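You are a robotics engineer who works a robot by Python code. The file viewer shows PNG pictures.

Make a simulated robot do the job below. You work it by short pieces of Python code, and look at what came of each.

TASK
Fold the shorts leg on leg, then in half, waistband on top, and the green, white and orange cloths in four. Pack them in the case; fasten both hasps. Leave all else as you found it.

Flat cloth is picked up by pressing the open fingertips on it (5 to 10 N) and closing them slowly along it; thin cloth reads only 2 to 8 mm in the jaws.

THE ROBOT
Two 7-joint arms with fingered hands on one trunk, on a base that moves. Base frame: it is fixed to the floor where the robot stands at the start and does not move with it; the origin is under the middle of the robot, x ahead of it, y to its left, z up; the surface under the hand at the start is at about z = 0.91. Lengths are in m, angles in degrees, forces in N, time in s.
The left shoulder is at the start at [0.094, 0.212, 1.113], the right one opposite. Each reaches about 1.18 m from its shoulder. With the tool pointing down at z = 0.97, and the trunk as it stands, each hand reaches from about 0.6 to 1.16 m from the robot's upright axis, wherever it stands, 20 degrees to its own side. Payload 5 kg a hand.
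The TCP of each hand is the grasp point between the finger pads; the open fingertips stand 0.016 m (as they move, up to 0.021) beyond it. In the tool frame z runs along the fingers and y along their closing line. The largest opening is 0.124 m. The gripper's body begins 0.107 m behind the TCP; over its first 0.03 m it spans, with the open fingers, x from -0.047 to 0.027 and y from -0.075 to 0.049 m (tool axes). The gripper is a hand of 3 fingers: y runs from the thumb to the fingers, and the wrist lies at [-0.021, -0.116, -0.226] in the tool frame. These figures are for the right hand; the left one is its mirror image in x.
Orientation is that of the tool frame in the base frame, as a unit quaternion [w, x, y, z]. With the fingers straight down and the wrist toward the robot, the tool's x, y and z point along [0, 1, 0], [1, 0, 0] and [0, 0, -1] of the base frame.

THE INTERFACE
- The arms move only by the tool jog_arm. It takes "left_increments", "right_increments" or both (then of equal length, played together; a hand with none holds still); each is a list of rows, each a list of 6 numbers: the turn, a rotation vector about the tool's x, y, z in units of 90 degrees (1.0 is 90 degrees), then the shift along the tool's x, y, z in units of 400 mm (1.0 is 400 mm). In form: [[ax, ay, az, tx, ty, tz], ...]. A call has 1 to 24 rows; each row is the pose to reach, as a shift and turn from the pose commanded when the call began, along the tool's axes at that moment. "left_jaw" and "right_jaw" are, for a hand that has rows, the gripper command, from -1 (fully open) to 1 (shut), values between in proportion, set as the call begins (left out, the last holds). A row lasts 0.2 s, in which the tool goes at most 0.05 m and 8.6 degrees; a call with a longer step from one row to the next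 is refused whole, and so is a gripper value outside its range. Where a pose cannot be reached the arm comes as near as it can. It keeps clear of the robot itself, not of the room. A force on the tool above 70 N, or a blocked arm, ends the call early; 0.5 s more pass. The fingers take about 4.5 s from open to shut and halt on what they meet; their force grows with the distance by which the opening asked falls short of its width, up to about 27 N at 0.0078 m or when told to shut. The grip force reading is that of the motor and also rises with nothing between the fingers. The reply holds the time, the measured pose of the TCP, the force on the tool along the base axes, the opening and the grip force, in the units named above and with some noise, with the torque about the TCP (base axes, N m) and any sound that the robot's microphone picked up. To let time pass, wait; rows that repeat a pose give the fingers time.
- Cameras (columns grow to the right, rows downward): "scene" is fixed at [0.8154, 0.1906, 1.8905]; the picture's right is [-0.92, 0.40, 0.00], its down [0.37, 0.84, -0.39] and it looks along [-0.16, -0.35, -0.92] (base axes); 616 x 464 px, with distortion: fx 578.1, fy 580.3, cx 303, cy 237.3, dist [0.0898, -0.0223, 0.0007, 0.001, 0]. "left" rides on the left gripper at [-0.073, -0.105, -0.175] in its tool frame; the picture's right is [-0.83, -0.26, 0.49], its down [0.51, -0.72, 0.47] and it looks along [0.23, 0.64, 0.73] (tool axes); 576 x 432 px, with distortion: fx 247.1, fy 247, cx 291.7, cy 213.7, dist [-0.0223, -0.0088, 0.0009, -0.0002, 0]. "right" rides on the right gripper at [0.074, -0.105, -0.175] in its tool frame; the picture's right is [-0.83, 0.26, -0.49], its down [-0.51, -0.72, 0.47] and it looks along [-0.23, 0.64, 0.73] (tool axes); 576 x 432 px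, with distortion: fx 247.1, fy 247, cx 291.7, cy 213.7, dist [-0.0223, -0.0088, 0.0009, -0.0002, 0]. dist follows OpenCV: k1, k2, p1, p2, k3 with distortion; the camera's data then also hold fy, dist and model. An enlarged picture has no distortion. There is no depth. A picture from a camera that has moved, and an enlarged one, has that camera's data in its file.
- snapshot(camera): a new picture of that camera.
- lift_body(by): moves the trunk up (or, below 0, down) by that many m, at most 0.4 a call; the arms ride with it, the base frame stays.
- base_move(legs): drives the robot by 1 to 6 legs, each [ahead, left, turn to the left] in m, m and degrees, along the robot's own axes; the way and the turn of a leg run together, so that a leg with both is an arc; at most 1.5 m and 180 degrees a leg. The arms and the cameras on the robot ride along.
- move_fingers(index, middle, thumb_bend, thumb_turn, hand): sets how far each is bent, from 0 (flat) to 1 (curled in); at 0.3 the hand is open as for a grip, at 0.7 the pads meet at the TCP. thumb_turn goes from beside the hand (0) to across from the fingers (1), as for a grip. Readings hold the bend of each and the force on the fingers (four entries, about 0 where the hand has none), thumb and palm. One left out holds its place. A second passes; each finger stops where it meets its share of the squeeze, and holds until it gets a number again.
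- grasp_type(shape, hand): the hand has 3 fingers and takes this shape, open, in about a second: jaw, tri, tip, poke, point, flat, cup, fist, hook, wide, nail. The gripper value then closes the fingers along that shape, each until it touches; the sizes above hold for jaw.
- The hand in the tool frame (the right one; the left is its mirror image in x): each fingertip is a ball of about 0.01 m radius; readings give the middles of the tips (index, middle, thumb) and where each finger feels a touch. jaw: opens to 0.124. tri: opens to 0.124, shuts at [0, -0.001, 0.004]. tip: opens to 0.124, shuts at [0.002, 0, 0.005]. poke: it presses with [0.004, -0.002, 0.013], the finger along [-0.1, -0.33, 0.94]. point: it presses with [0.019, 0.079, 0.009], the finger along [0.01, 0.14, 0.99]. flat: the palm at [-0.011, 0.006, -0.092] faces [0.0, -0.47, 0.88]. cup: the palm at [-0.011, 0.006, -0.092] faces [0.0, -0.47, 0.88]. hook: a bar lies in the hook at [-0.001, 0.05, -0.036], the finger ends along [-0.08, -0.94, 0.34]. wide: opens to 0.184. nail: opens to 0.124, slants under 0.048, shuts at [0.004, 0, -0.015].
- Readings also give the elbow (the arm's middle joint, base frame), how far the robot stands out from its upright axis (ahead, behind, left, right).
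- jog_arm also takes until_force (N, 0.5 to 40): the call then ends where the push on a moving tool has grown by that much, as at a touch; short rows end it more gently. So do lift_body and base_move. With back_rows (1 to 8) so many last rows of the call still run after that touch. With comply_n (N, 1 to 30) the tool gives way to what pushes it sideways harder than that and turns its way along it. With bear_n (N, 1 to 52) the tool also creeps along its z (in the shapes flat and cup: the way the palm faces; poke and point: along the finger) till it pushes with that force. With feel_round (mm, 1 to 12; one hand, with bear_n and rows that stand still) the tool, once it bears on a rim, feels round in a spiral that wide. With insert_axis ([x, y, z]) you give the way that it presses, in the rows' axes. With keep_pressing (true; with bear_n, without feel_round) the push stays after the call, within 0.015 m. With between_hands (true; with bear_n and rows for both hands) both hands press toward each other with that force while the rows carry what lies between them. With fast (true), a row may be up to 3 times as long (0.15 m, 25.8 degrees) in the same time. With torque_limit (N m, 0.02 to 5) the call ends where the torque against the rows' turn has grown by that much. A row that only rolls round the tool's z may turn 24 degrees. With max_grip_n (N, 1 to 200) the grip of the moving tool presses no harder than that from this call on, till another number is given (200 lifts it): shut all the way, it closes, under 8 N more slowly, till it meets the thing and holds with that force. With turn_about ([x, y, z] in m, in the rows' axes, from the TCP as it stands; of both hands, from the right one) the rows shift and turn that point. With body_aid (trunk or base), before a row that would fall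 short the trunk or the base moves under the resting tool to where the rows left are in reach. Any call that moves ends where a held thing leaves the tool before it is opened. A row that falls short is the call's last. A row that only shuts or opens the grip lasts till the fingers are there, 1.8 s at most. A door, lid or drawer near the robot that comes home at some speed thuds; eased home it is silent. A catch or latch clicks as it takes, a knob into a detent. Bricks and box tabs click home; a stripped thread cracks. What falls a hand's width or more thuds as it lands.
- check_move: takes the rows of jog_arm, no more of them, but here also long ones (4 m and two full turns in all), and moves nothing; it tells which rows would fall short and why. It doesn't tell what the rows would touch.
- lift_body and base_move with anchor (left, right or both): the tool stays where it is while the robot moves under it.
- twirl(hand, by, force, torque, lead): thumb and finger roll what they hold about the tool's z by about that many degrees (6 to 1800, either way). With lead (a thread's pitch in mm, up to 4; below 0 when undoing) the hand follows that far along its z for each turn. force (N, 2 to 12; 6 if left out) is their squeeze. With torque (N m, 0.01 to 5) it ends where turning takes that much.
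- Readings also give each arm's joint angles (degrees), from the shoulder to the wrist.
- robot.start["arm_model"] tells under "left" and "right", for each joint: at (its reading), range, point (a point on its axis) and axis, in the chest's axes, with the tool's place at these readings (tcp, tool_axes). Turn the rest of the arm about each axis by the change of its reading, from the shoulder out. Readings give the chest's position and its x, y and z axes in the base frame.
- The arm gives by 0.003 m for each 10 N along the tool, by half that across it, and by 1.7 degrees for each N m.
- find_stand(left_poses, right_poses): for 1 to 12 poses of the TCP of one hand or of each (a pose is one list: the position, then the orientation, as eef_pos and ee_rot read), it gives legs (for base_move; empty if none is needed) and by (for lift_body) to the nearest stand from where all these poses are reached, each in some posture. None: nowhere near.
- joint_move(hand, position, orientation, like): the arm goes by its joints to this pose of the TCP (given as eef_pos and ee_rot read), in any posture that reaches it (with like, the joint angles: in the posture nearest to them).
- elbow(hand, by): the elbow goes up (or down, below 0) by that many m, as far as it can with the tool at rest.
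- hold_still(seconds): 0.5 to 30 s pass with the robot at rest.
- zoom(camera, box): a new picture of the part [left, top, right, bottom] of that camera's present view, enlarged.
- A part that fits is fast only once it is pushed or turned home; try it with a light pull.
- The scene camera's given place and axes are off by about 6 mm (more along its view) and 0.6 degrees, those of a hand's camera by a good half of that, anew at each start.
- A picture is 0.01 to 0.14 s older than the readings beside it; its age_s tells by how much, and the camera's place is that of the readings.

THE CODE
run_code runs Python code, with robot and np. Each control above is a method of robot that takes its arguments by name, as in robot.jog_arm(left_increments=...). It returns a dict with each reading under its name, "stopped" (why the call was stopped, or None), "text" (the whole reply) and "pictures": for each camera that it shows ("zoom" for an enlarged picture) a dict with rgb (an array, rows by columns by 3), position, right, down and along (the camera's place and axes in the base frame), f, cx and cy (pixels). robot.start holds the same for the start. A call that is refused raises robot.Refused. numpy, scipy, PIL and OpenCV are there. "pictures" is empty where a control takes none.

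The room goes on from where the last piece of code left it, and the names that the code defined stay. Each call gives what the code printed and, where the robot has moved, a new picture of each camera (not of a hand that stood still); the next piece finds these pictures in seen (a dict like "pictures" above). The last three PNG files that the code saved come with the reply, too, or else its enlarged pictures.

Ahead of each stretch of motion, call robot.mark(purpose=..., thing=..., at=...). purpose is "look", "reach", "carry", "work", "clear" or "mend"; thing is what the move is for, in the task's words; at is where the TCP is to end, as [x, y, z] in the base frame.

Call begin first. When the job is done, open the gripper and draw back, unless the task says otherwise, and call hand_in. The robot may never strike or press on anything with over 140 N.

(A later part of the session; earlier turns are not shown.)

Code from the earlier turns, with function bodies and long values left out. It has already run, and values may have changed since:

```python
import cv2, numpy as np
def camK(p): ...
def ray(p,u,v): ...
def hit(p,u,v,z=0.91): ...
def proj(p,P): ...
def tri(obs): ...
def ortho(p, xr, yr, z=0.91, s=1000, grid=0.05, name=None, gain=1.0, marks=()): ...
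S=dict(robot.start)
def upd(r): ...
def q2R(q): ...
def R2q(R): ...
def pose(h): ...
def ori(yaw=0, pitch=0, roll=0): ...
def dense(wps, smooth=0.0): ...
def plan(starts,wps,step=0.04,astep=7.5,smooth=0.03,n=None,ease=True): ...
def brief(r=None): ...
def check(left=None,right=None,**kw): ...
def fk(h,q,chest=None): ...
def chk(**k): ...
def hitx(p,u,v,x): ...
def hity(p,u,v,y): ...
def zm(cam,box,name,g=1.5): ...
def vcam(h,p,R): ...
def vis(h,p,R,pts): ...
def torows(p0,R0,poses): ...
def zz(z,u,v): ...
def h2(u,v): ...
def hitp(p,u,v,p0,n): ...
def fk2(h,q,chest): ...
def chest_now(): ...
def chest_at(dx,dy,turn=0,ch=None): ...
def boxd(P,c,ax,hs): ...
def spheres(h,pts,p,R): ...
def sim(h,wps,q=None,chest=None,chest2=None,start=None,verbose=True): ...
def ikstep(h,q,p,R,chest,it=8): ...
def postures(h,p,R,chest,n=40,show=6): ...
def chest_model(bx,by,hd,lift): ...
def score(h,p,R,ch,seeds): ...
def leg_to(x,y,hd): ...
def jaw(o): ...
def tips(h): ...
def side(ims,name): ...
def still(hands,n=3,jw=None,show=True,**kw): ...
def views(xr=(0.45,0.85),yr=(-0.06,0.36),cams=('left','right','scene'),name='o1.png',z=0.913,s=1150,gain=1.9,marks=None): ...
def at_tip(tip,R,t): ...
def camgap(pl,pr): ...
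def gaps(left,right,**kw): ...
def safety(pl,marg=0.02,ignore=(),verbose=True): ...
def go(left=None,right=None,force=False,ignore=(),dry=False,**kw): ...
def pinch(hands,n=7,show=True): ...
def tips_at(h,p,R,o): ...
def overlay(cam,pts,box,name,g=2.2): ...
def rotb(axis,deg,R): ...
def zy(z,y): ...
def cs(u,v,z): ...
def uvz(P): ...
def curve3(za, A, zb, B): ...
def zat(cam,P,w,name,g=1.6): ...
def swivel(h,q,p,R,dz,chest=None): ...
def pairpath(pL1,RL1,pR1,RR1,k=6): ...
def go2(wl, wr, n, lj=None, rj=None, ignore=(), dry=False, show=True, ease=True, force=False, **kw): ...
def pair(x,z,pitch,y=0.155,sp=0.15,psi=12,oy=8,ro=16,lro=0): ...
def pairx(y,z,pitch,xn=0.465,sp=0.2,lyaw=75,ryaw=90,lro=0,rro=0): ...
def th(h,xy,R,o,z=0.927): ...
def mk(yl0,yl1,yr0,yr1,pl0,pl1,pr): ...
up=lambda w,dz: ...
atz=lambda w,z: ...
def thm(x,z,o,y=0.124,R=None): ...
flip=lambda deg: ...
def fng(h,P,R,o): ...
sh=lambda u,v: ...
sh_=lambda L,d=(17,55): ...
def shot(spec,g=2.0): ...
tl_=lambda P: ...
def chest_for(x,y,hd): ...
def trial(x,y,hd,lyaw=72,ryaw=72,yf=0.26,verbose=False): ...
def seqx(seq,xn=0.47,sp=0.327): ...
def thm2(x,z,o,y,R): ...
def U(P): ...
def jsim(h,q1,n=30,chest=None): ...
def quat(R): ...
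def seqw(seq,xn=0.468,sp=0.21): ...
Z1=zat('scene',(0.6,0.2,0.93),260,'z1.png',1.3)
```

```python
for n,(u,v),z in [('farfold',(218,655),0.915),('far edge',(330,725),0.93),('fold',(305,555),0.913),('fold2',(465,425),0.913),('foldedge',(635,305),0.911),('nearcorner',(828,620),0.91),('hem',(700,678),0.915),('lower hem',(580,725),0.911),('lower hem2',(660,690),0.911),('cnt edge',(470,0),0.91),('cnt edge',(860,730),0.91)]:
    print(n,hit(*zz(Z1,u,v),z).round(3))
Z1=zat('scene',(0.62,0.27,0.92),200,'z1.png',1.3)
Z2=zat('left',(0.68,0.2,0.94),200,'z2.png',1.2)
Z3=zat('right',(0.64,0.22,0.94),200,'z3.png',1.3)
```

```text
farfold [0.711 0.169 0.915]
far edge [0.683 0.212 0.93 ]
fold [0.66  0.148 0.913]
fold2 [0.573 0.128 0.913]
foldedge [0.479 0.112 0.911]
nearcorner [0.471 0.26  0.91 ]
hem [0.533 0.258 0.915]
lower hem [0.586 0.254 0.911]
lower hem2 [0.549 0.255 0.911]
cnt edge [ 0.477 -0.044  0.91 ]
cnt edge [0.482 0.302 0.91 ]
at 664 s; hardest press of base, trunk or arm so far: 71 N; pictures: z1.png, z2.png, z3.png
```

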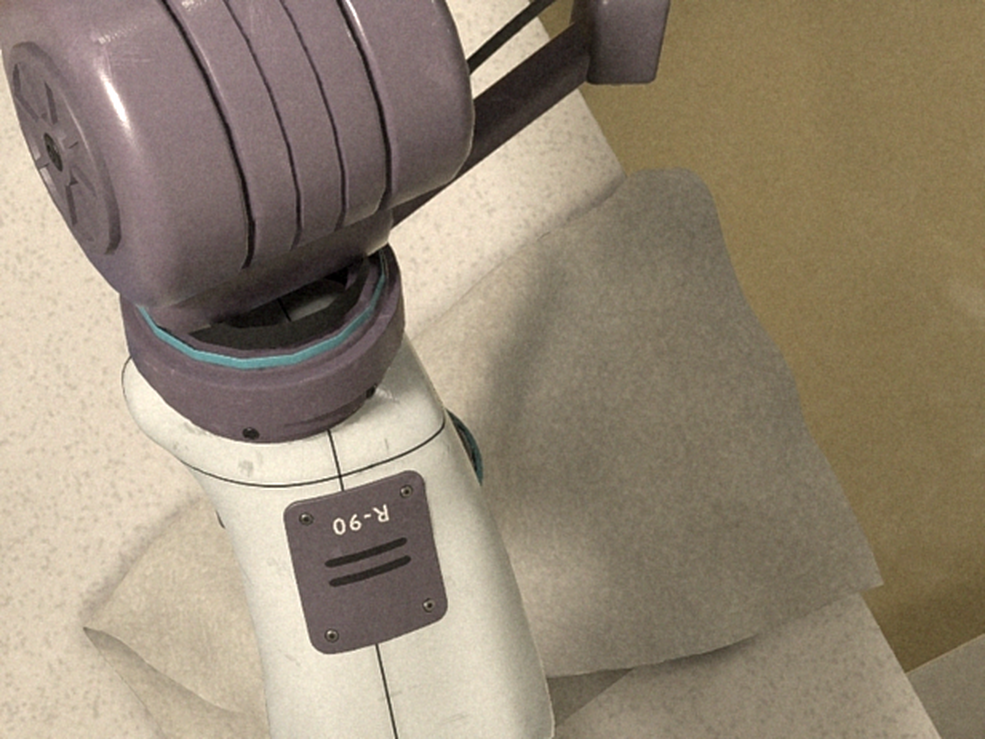

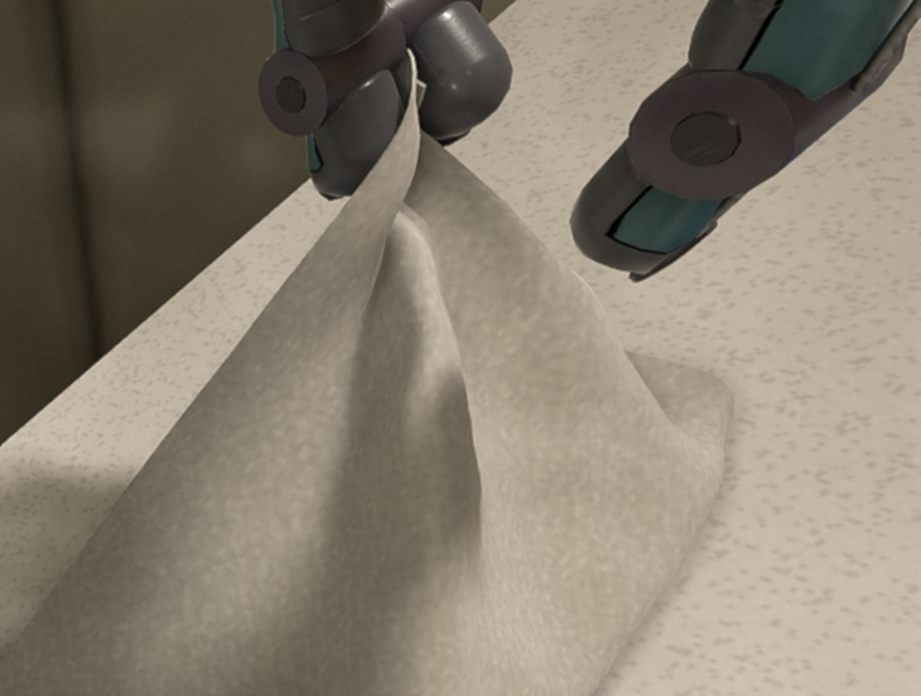

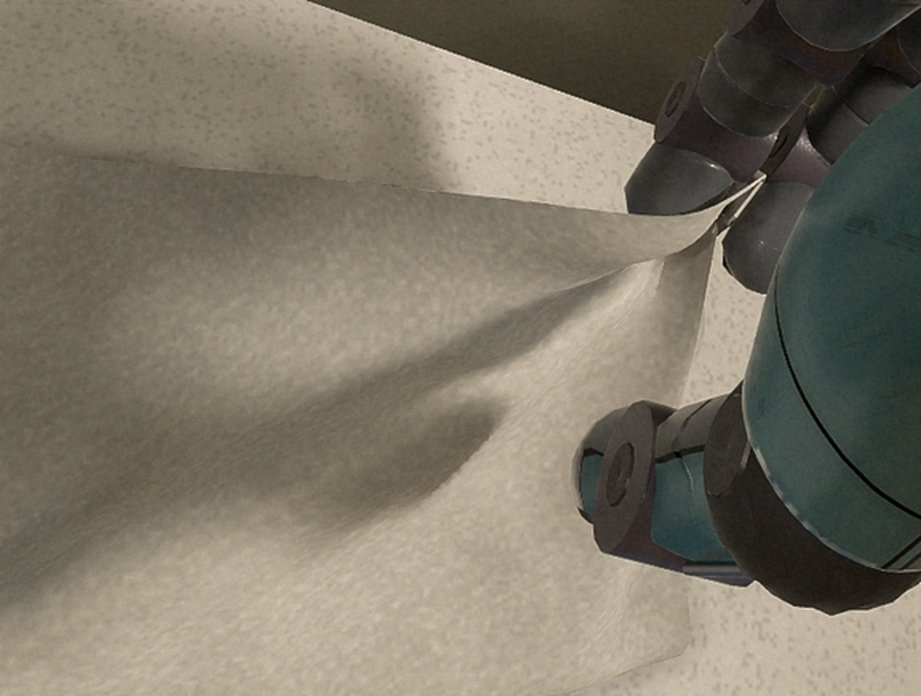

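```python
for n,(u,v),z in [('farfold',(85,628),0.915),('low edge',(125,685),0.911),('low edge',(185,738),0.911),('hem',(630,672),0.911),('hem',(560,725),0.911)]:
    print(n,hit(*zz(Z1,u,v),z).round(3))
for n,(u,v),z in [('L far edge',(628,350),0.911),('L far corner',(728,380),0.915),('L fold',(720,480),0.912),('L fold',(600,690),0.912)]:
    print(n,hit(*zz(Z2,u,v),z).round(3))
Z1=zm('scene',[356,344,516,464],'z1.png',1.4)
print(proj(seen['scene'] if 'scene' in seen else robot.snapshot(camera='scene')['pictures']['scene'],[[0.69,0.27,0.91],[0.7,0.2,0.91]]))
```

```text
farfold [0.711 0.169 0.915]
low edge [0.707 0.189 0.911]
low edge [0.696 0.211 0.911]
hem [0.558 0.251 0.911]
hem [0.586 0.255 0.911]
L far edge [0.73  0.188 0.911]
L far corner [0.725 0.162 0.915]
L fold [0.696 0.146 0.912]
L fold [0.625 0.129 0.912]
[[399.7738 501.6812]
 [372.9111 457.9869]]
at 664 s; hardest press of base, trunk or arm so far: 71 N; pictures: z1.png
```

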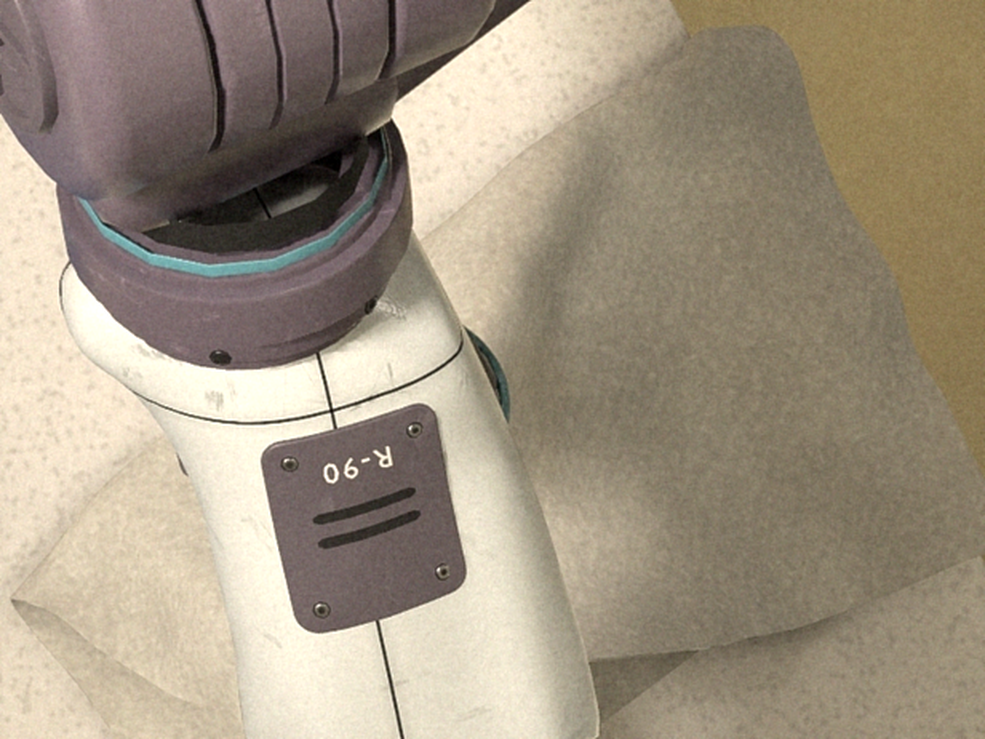

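```python
Z1=zm('left',[0,0,576,432],'z1.png',1.6)
Z2=zat('left',(0.47,0.2,0.89),240,'z2.png',1.8)
Z3=zat('right',(0.47,0.2,0.90),200,'z3.png',1.8)
print(Z1['position'],Z3['position'])
```

```text
[0.4342 0.0801 1.2017] [0.5747 0.1109 1.2075]
at 664 s; hardest press of base, trunk or arm so far: 71 N; pictures: z1.png, z2.png, z3.png
```

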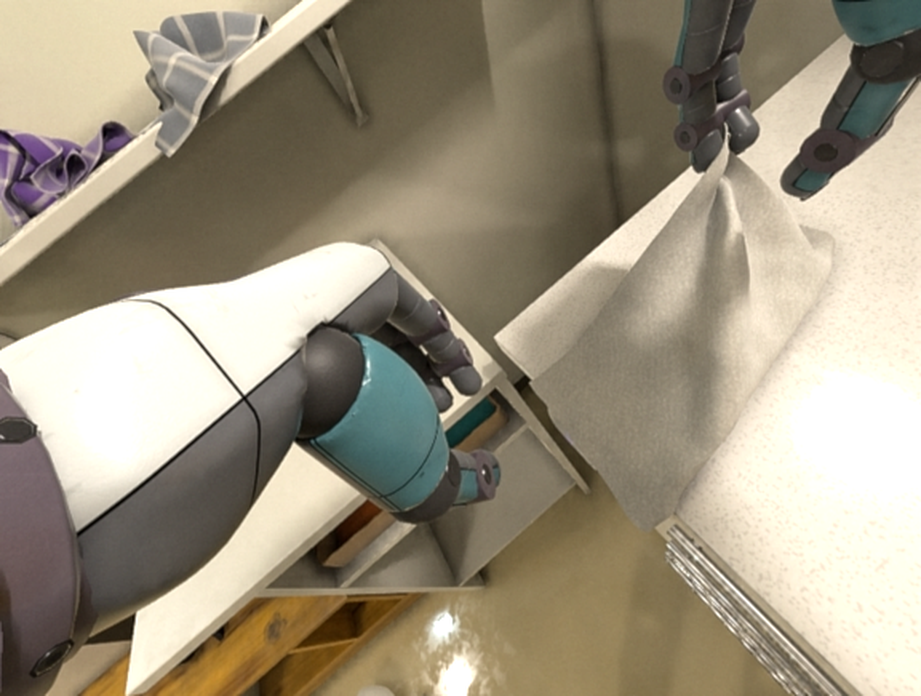

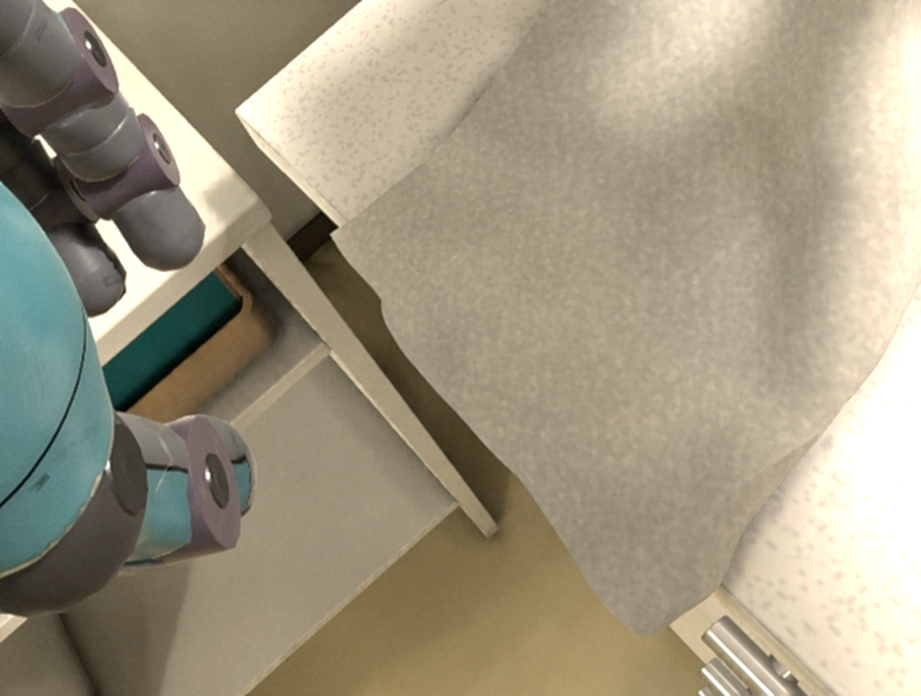

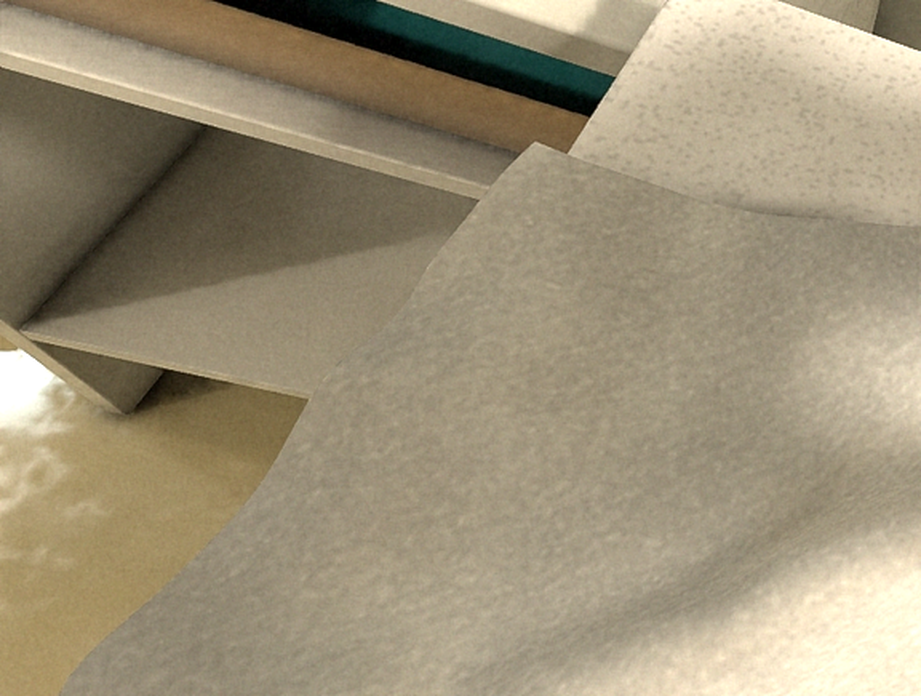

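```python
R=pose('right')[1]
o=0.0354
robot.mark(purpose='mend',thing='white cloth',at=list(fng('right',(0.655,0.14,1.003),R,o)[0]) if isinstance(fng('right',(0.655,0.14,1.003),R,o),tuple) else [0.65,0.115,1.007])
print(fng('right',(0.655,0.14,1.003),R,o))
```

```text
(array([0.6462, 0.1135, 1.0082]), array([[-0.9776,  0.203 , -0.0553],
       [ 0.2028,  0.9792,  0.0097],
       [ 0.0561, -0.0017, -0.9984]]))
at 664 s; hardest press of base, trunk or arm so far: 71 N; pictures: none, as the robot has not moved
```

```python
tg=fng('right',(0.655,0.142,1.005),R,o)
robot.mark(purpose='mend',thing='white cloth',at=tg[0].round(3).tolist())
go(right=[fng('right',(0.660,0.185,1.024),R,o),tg],n=8)
Z1=zat('scene',(0.6,0.2,0.93),260,'z1.png',1.3)
Z2=zat('left',(0.62,0.2,0.94),300,'z2.png',1.3)
Z3=zat('right',(0.62,0.2,0.94),300,'z3.png',1.3)
```

```text
sim right q [119.  41. -98.  98.  85. -48.  17.] elbow [ 0.63 -0.44  1.28] err 0.000 
t 665.7 stopped: None
  left [0.4103 0.1994 1.0199] y [0.3  0.95 0.  ] z [ 0.08 -0.02 -1.  ] F [-0.4, 0.1, -0.2] open 0.0375 grip 0.1 ff [0.1, 0.0, 0.0, 0.1, 0.0, 0.1] j [136.4, 44.1, -117.0, 129.4, 60.6, -88.3, 127.0]
  right [0.6462 0.1144 1.0104] y [0.2  0.98 0.  ] z [-0.06  0.01 -1.  ] F [-0.1, 0.4, -1.1] open 0.0354 grip 0.2 ff [0.0, 0.0, 0.0, 0.0, 0.0, 0.0] j [121.8, 40.9, -102.6, 98.4, 86.8, -44.6, 16.8]
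  | right joints allow a turn about the tool's z of: [160.0, -170.0]
  | hardest press of base, trunk or arm so far: 71 N
  | stops so far: 2
at 666 s; hardest press of base, trunk or arm so far: 71 N; pictures: scene, right, z1.png, z2.png, z3.png
```

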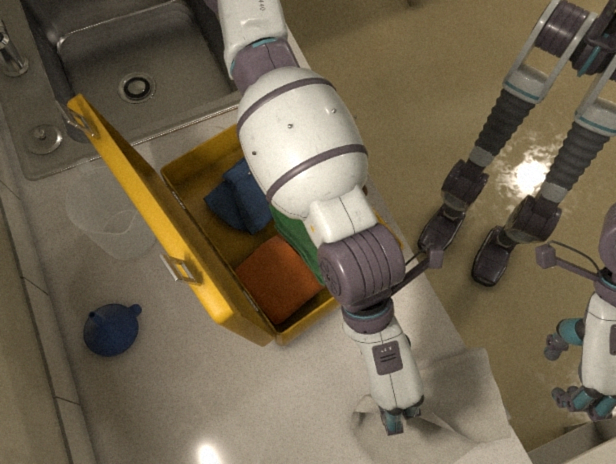

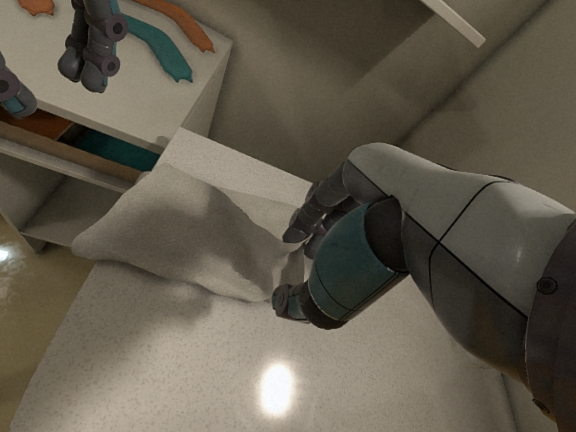

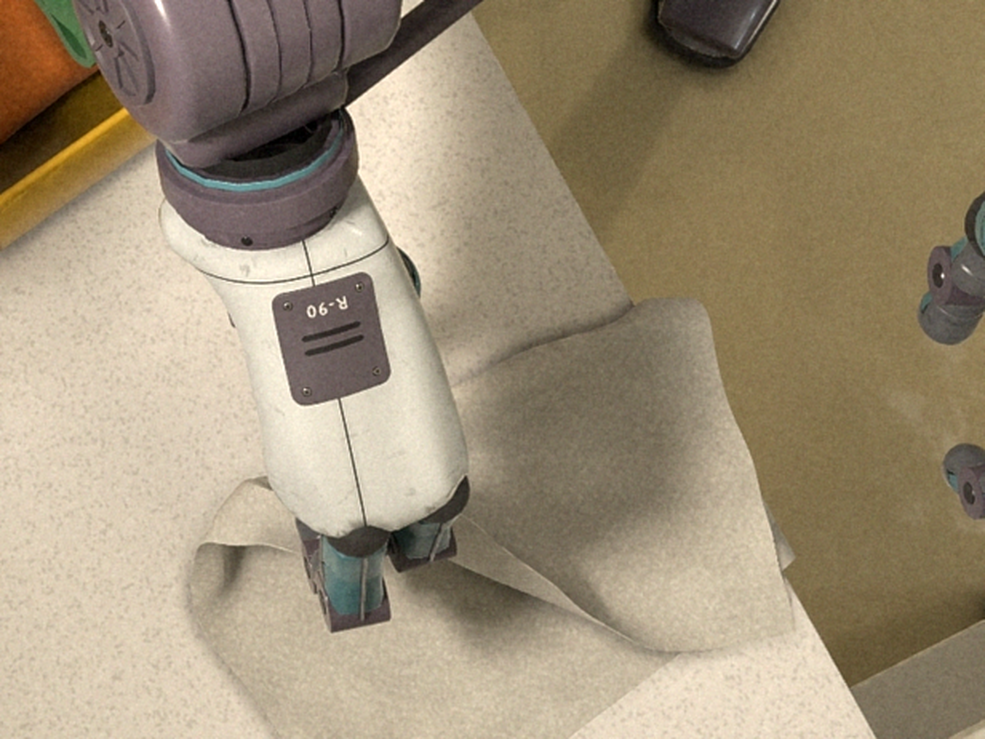

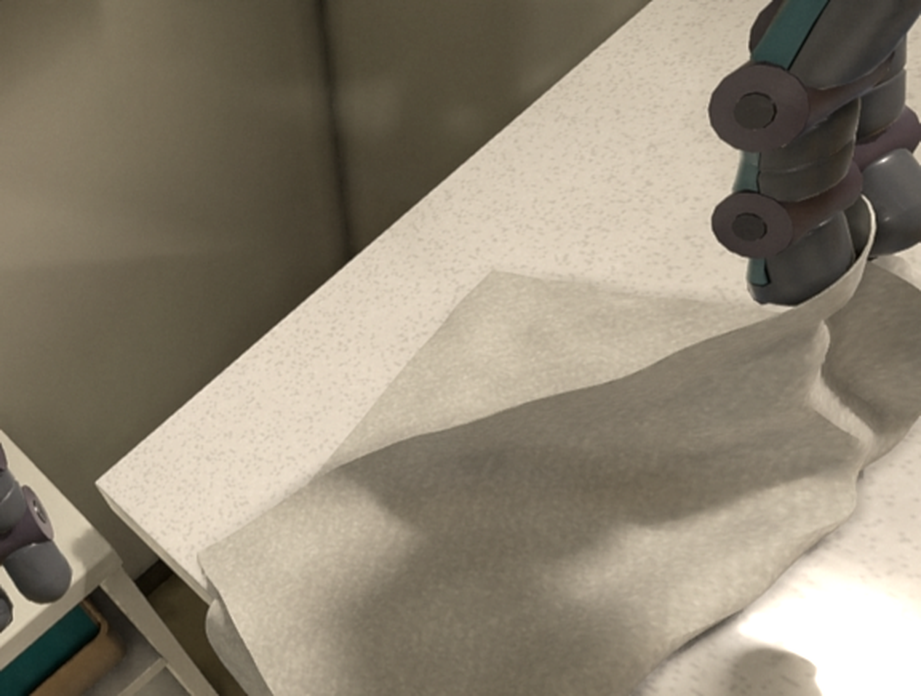

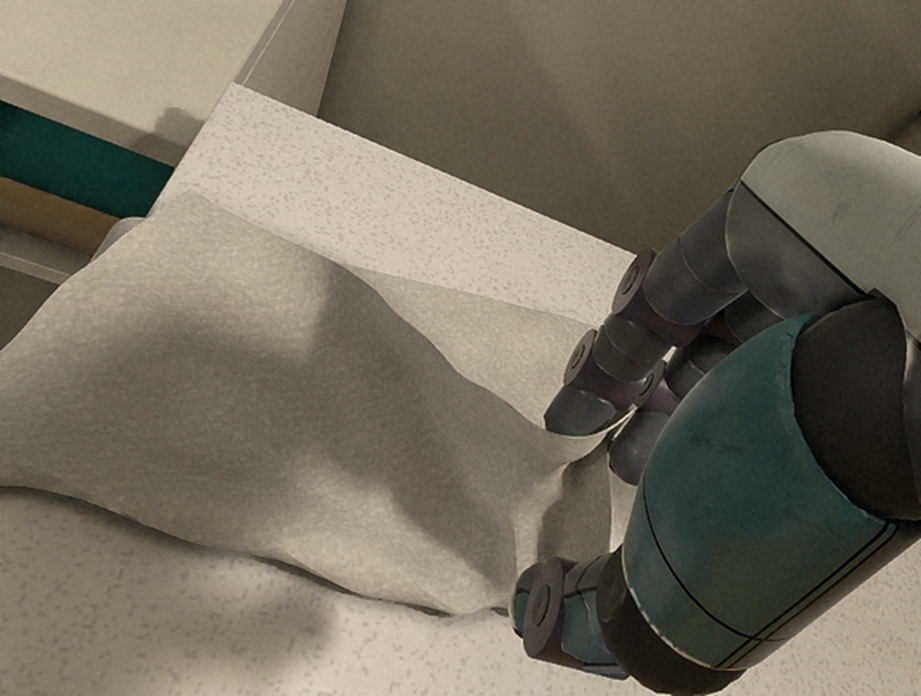

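```python
for n,(u,v),z in [('low far corner',(492,270),0.911),('low hem',(330,468),0.911),('low far edge',(745,300),0.911),('top near',(199,552),0.914),('cnt corner',(97,483),0.91),('fold',(855,510),0.915),('fold',(660,670),0.912)]:
    print('L',n,hit(*zz(Z2,u,v),z).round(3))
for n,(u,v),z in [('low hem',(680,655),0.911),('low hem',(578,735),0.911),('low far edge',(262,735),0.911),('low far edge',(195,625),0.912),('farfold',(190,570),0.925),('top near',(792,630),0.914),('low near',(793,556),0.90),('fold',(632,308),0.912),('fold',(500,358),0.915),('fold',(452,388),0.912)]:
    print('S',n,hit(*zz(Z1,u,v),z).round(3))
for n,(u,v),z in [('cnt corner',(233,83),0.91),('top near',(192,190),0.914),('hem',(590,325),0.911),('fold',(450,612),0.915),('fold',(250,556),0.915)]:
    print('R',n,hit(*zz(Z3,u,v),z).round(3))
```

```text
L low far corner [0.685 0.257 0.911]
L low hem [0.554 0.235 0.911]
L low far edge [0.711 0.167 0.911]
L top near [0.483 0.247 0.914]
L cnt corner [0.475 0.323 0.91 ]
L fold [0.64  0.094 0.915]
L fold [0.558 0.098 0.912]
S low hem [0.535 0.247 0.911]
S low hem [0.589 0.257 0.911]
S low far edge [0.708 0.205 0.911]
S low far edge [0.715 0.155 0.912]
S farfold [0.708 0.135 0.925]
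S top near [0.488 0.257 0.914]
S low near [0.467 0.232 0.9  ]
S fold [0.481 0.112 0.912]
S fold [0.545 0.109 0.915]
S fold [0.57  0.111 0.912]
R cnt corner [0.488 0.326 0.91 ]
R top near [0.496 0.251 0.914]
R hem [0.687 0.261 0.911]
R fold [0.64  0.104 0.915]
R fold [0.567 0.107 0.915]
at 666 s; hardest press of base, trunk or arm so far: 71 N; pictures: none, as the robot has not moved
```

```python
R1=ori(78,-4,2);R2=ori(76,-10,0)
tg=fng('right',(0.683,0.241,0.94),R2,o)
robot.mark(purpose='work',thing='white cloth',at=tg[0].round(3).tolist())
go(right=[fng('right',(0.670,0.195,0.988),R1,o),fng('right',(0.679,0.228,0.96),R2,o),tg],n=10)
Z1=zat('scene',(0.6,0.2,0.93),260,'z1.png',1.3)
Z2=zat('left',(0.62,0.2,0.92),260,'z2.png',1.3)
Z3=zat('right',(0.60,0.2,0.92),400,'z3.png',1.3)
```

```text
sim right q [ 116.   23. -100.   76.   87.  -54.   12.] elbow [ 0.61 -0.29  1.26] err 0.000 
t 668.3 stopped: None
  left [0.4102 0.1995 1.0198] y [0.3  0.95 0.  ] z [ 0.08 -0.02 -1.  ] F [-0.4, 0.2, -0.2] open 0.0375 grip 0.1 ff [0.1, 0.0, 0.1, 0.0, 0.0, 0.0] j [136.4, 44.1, -117.0, 129.3, 60.6, -88.3, 127.0]
  right [0.6734 0.2165 0.9488] y [ 0.24  0.96 -0.17] z [-0.04 -0.17 -0.99] F [0.4, -0.1, -0.8] open 0.0354 grip 0.1 ff [0.0, 0.0, 0.0, 0.0, 0.0, 0.0] j [118.5, 22.6, -104.8, 75.6, 90.4, -51.2, 12.7]
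  | right joints allow a turn about the tool's z of: [140.0, -80.0]
  | hardest press of base, trunk or arm so far: 71 N
  | stops so far: 2
at 668 s; hardest press of base, trunk or arm so far: 71 N; pictures: scene, right, z1.png, z2.png, z3.png
```

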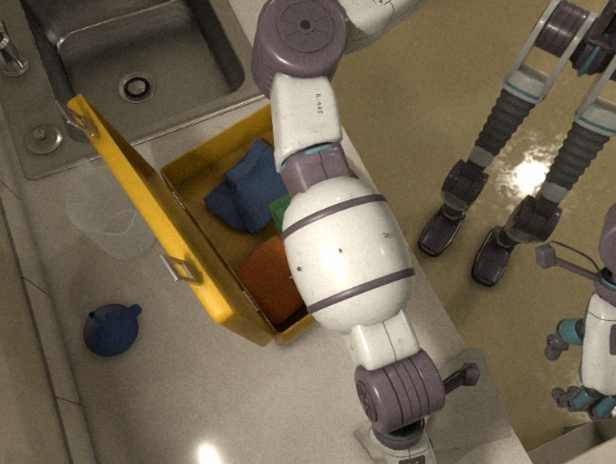

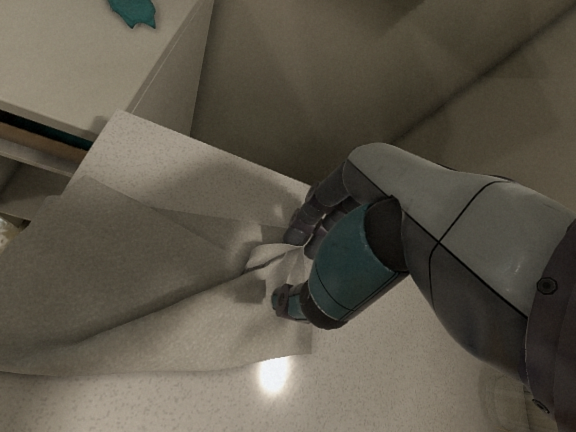

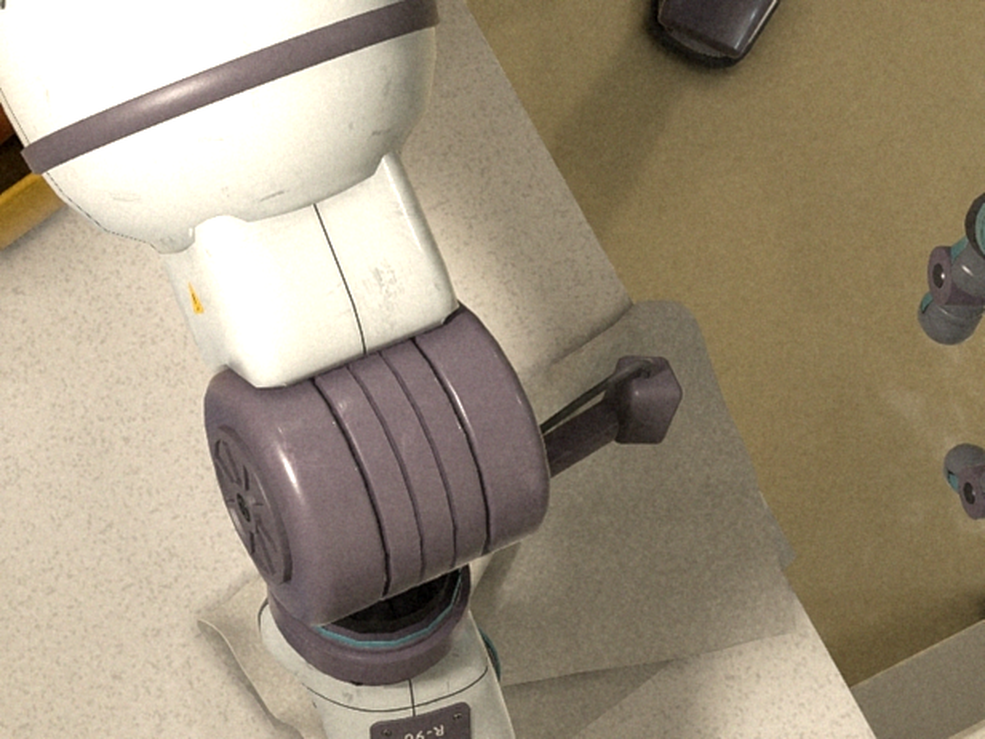

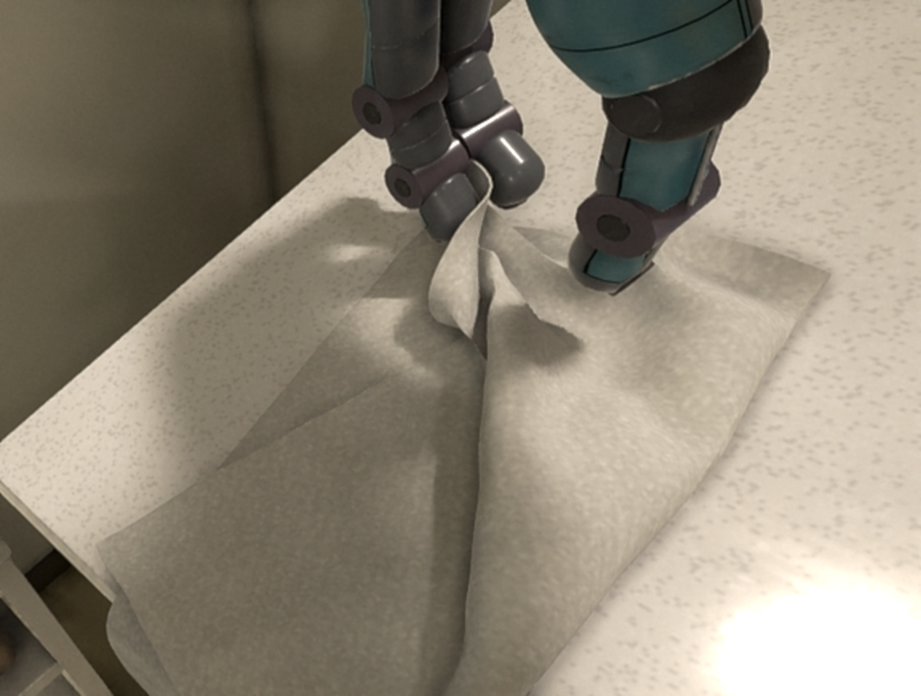

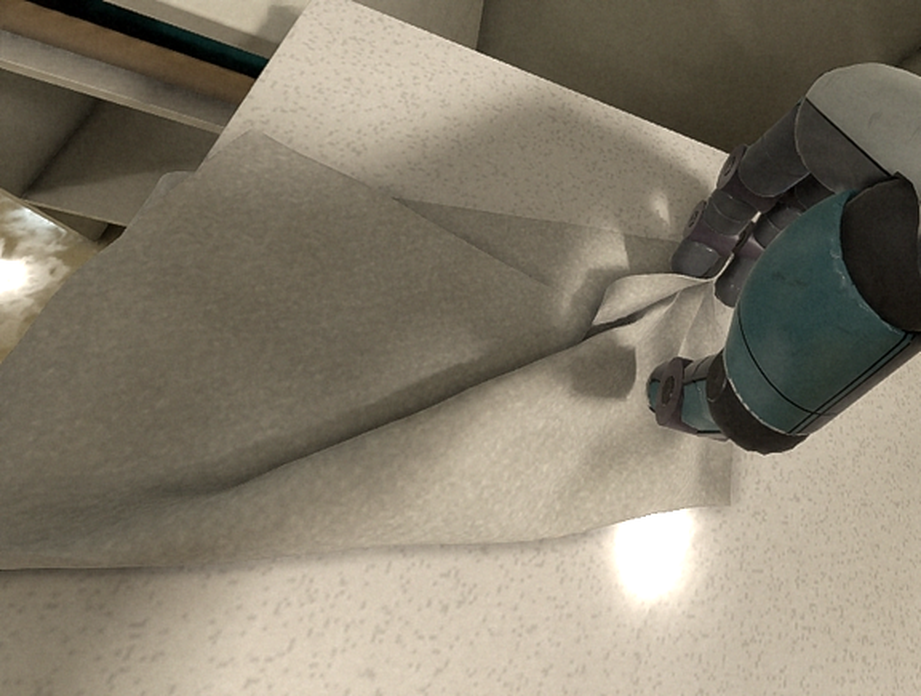

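```python
Rr=ori(76,8,0)
tr=th('right',(0.674,0.188),Rr,o,z=0.929)
Rl=ori(3,0,0);ol=0.10
tl=fng('left',(0.555,0.218,0.934),Rl,ol)
robot.mark(purpose='reach',thing='white cloth',at=tl[0].round(3).tolist())
wl=[fng('left',(0.52,0.218,0.99),ori(25,0,0),ol),tl]
print(go(left=wl,right=[tr],dry=True))
```

```text
sim left q [ 125.   49. -115.  114.   60.  -42.   49.] elbow [-0.    0.4   1.31] err 0.000 
 sim right q [111.  32. -99.  86.  72. -36.  22.] elbow [ 0.62 -0.37  1.23] err 0.000 
True
at 668 s; hardest press of base, trunk or arm so far: 71 N; pictures: none, as the robot has not moved
```

```python
pl=plan({'left':pose('left'),'right':pose('right')},{'left':wl,'right':[tr]})
print([round(camgap(a,b),3) for a,b in zip(pl['left'],pl['right'])])
if min(camgap(a,b) for a,b in zip(pl['left'],pl['right']))>0.02:
    go(left=wl,right=[tr],lj=jaw(ol))
    print(tips('left'),tips('right'))
    Z2=zat('left',(0.6,0.2,0.92),300,'z2.png',1.5)
    Z3=zat('right',(0.60,0.2,0.92),400,'z3.png',1.5)
```

```text
[0.123, 0.115, 0.106, 0.097, 0.088, 0.08, 0.073, 0.073, 0.08, 0.089, 0.093]
 sim left q [ 125.   49. -115.  114.   60.  -42.   49.] elbow [-0.    0.4   1.31] err 0.000 
 sim right q [111.  32. -99.  86.  72. -36.  22.] elbow [ 0.62 -0.37  1.23] err 0.000 
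t 671.1 stopped: None
  left [0.4952 0.2117 0.9392] y [1.   0.05 0.  ] z [ 0.  0. -1.] F [-0.4, 0.0, 0.0] open 0.099 grip 0.0 ff [0.1, 0.0, 0.0, 0.1, 0.0, 0.1] j [131.4, 46.7, -123.7, 113.8, 60.2, -37.5, 52.6]
  right [0.681  0.2142 0.9369] y [0.24 0.96 0.13] z [ 0.03  0.13 -0.99] F [-0.2, 0.5, -0.8] open 0.0354 grip 0.0 ff [0.1, 0.0, 0.1, 0.1, 0.1, 0.1] j [115.0, 30.9, -104.6, 86.0, 73.7, -32.6, 24.1]
  | left joints allow a turn about the tool's z of: [10.0, -110.0]
  | right joints allow a turn about the tool's z of: [170.0, -160.0]
  | hardest press of base, trunk or arm so far: 71 N
  | stops so far: 2
[array([0.5556, 0.2065, 0.9342]), array([0.5542, 0.2302, 0.9343]), array([0.4336, 0.209 , 0.9354])] [array([0.6787, 0.2431, 0.9366]), array([0.7033, 0.2375, 0.9361]), array([0.6738, 0.1867, 0.9292])]
at 671 s; hardest press of base, trunk or arm so far: 71 N; pictures: scene, right, left, z2.png, z3.png
```

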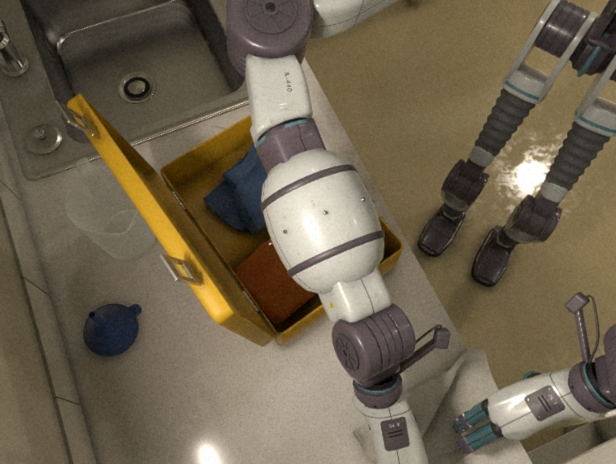

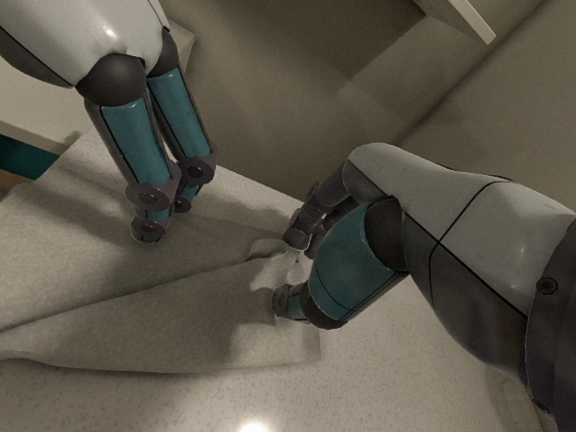

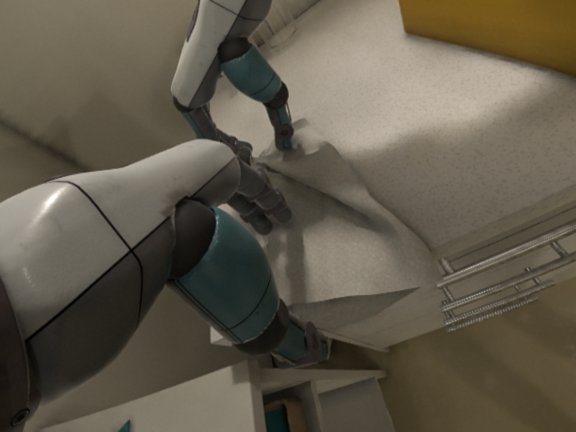

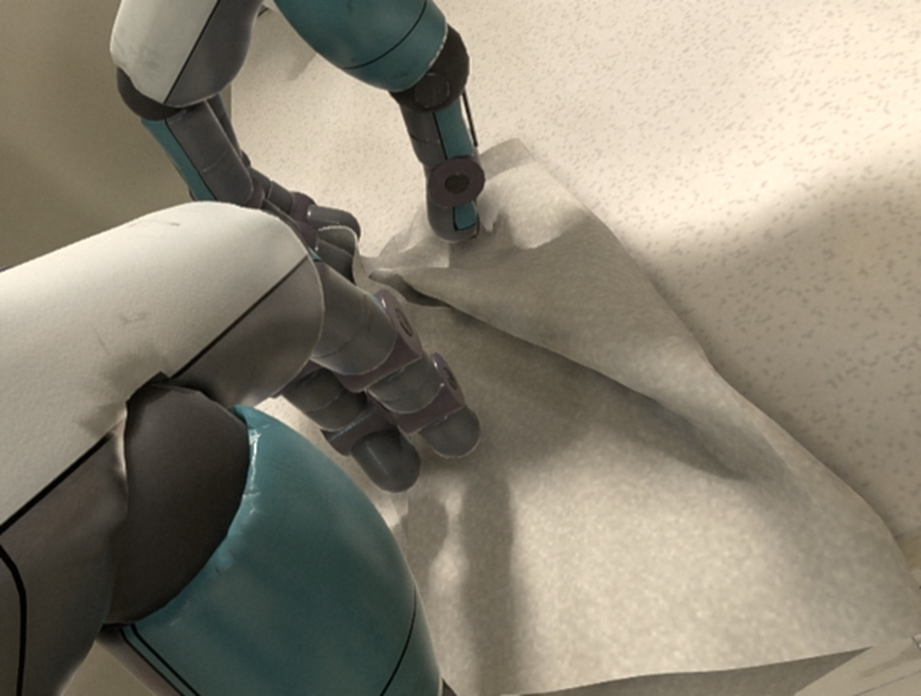

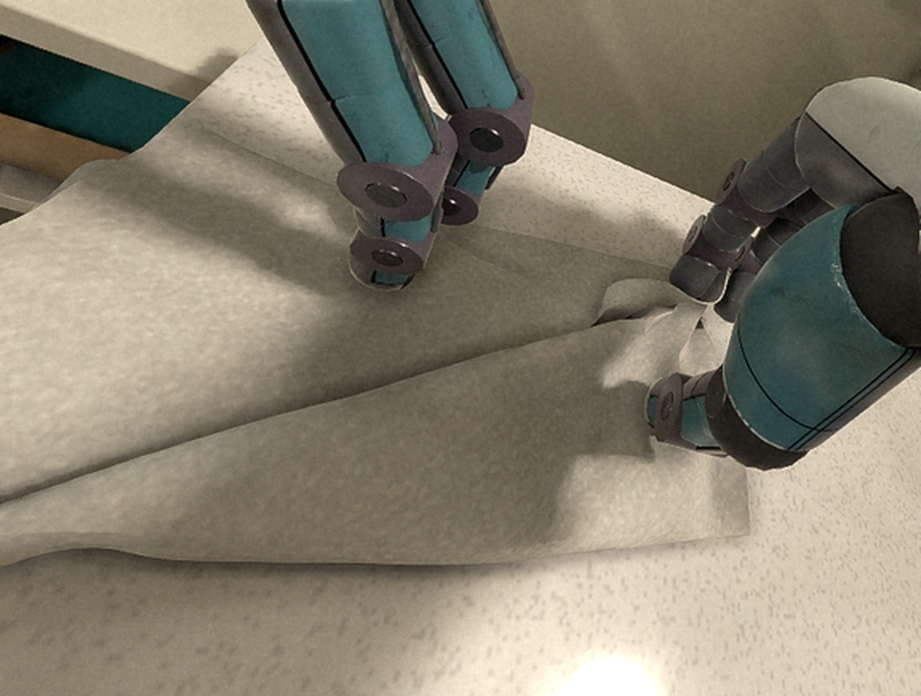

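```python
def dz(h,d):
    p,R=pose(h);return (p+np.array(d,float),R)
robot.mark(purpose='work',thing='white cloth',at=dz('left',(0,0,-0.013))[0].round(3).tolist())
go(left=[dz('left',(0,0,-0.012))],right=[dz('right',(0,0,-0.007))],n=4,until_force=3)
print(tips('left'),tips('right'))
```

```text
sim left q [ 127.   48. -119.  114.   59.  -40.   51.] elbow [0.   0.4  1.32] err 0.000 
 sim right q [ 113.   31. -103.   86.   72.  -33.   24.] elbow [ 0.62 -0.36  1.24] err 0.000 
t 672.5 stopped: None
  left [0.4949 0.2111 0.9278] y [1.   0.05 0.  ] z [ 0.  0. -1.] F [-0.2, 0.4, 0.1] open 0.099 grip 0.1 ff [0.1, 0.0, 0.0, 0.1, 0.0, 0.0] j [130.0, 46.6, -123.5, 113.6, 58.6, -37.3, 53.4]
  right [0.6807 0.214  0.9306] y [0.24 0.96 0.13] z [ 0.03  0.13 -0.99] F [0.4, 0.0, 1.8] open 0.0354 grip 0.0 ff [0.1, 0.0, 0.0, 0.0, 0.1, 0.0] j [114.5, 30.9, -104.6, 85.8, 73.1, -32.4, 24.3]
  | left joints allow a turn about the tool's z of: [10.0, -110.0]
  | right joints allow a turn about the tool's z of: [170.0, -160.0]
  | hardest press of base, trunk or arm so far: 71 N
  | stops so far: 2
[array([0.5553, 0.2059, 0.9228]), array([0.5539, 0.2296, 0.9229]), array([0.4333, 0.2084, 0.924 ])] [array([0.6784, 0.2429, 0.9302]), array([0.703 , 0.2373, 0.9297]), array([0.6735, 0.1865, 0.923 ])]
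at 673 s; hardest press of base, trunk or arm so far: 71 N; pictures: scene, right, left
```

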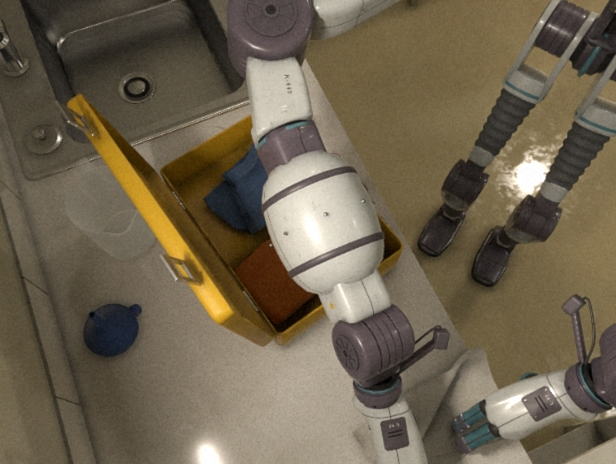

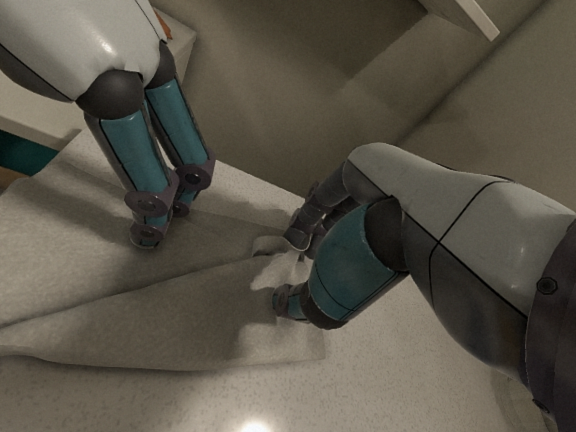

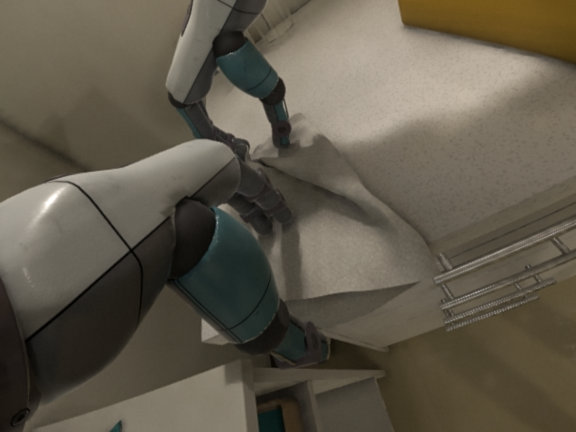

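```python
r=go(left=[dz('left',(0,0,-0.004))],n=2,until_force=1.2)
robot.mark(purpose='work',thing='white cloth',at=dz('left',(-0.028,0.012,0))[0].round(3).tolist())
if S['left_ft_force'][2]>0.5 and S['left_ft_force'][2]<4:
    go(left=[dz('left',(-0.028,0.012,-0.0003))],n=6)
Z2=zat('left',(0.57,0.2,0.92),330,'z2.png',1.5)
Z3=zat('right',(0.58,0.2,0.92),440,'z3.png',1.5)
```

```text
sim left q [ 128.   47. -121.  114.   58.  -38.   52.] elbow [0.01 0.4  1.32] err 0.000 
t 673.7 stopped: stopped in row 2 (left hand): the force on the tool changed by as much as was asked; the commanded pose now lies on the row's line, as far along as the tool got
  left [0.4958 0.2108 0.9251] y [1.   0.05 0.  ] z [ 0.  0. -1.] F [-0.3, 0.1, 0.5] open 0.0987 grip 0.0 ff [0.0, 0.0, 0.1, 0.0, 0.1, 0.0] j [129.6, 46.6, -123.3, 113.5, 58.1, -37.3, 53.6]
  right [0.6807 0.2138 0.9306] y [0.24 0.96 0.13] z [ 0.03  0.13 -0.99] F [0.5, 0.5, 0.0] open 0.036 grip 0.1 ff [0.1, 0.0, 0.0, 0.0, 0.1, 0.1] j [114.5, 30.9, -104.6, 85.9, 73.2, -32.4, 24.3]
  | left joints allow a turn about the tool's z of: [10.0, -110.0]
  | hardest press of base, trunk or arm so far: 71 N
  | stops so far: 2
  | stopped in row 2 (left hand): the force on the tool changed by as much as was asked; the commanded pose now lies on the row's line, as far along as the tool got
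at 674 s; hardest press of base, trunk or arm so far: 71 N; pictures: scene, z2.png, z3.png
```

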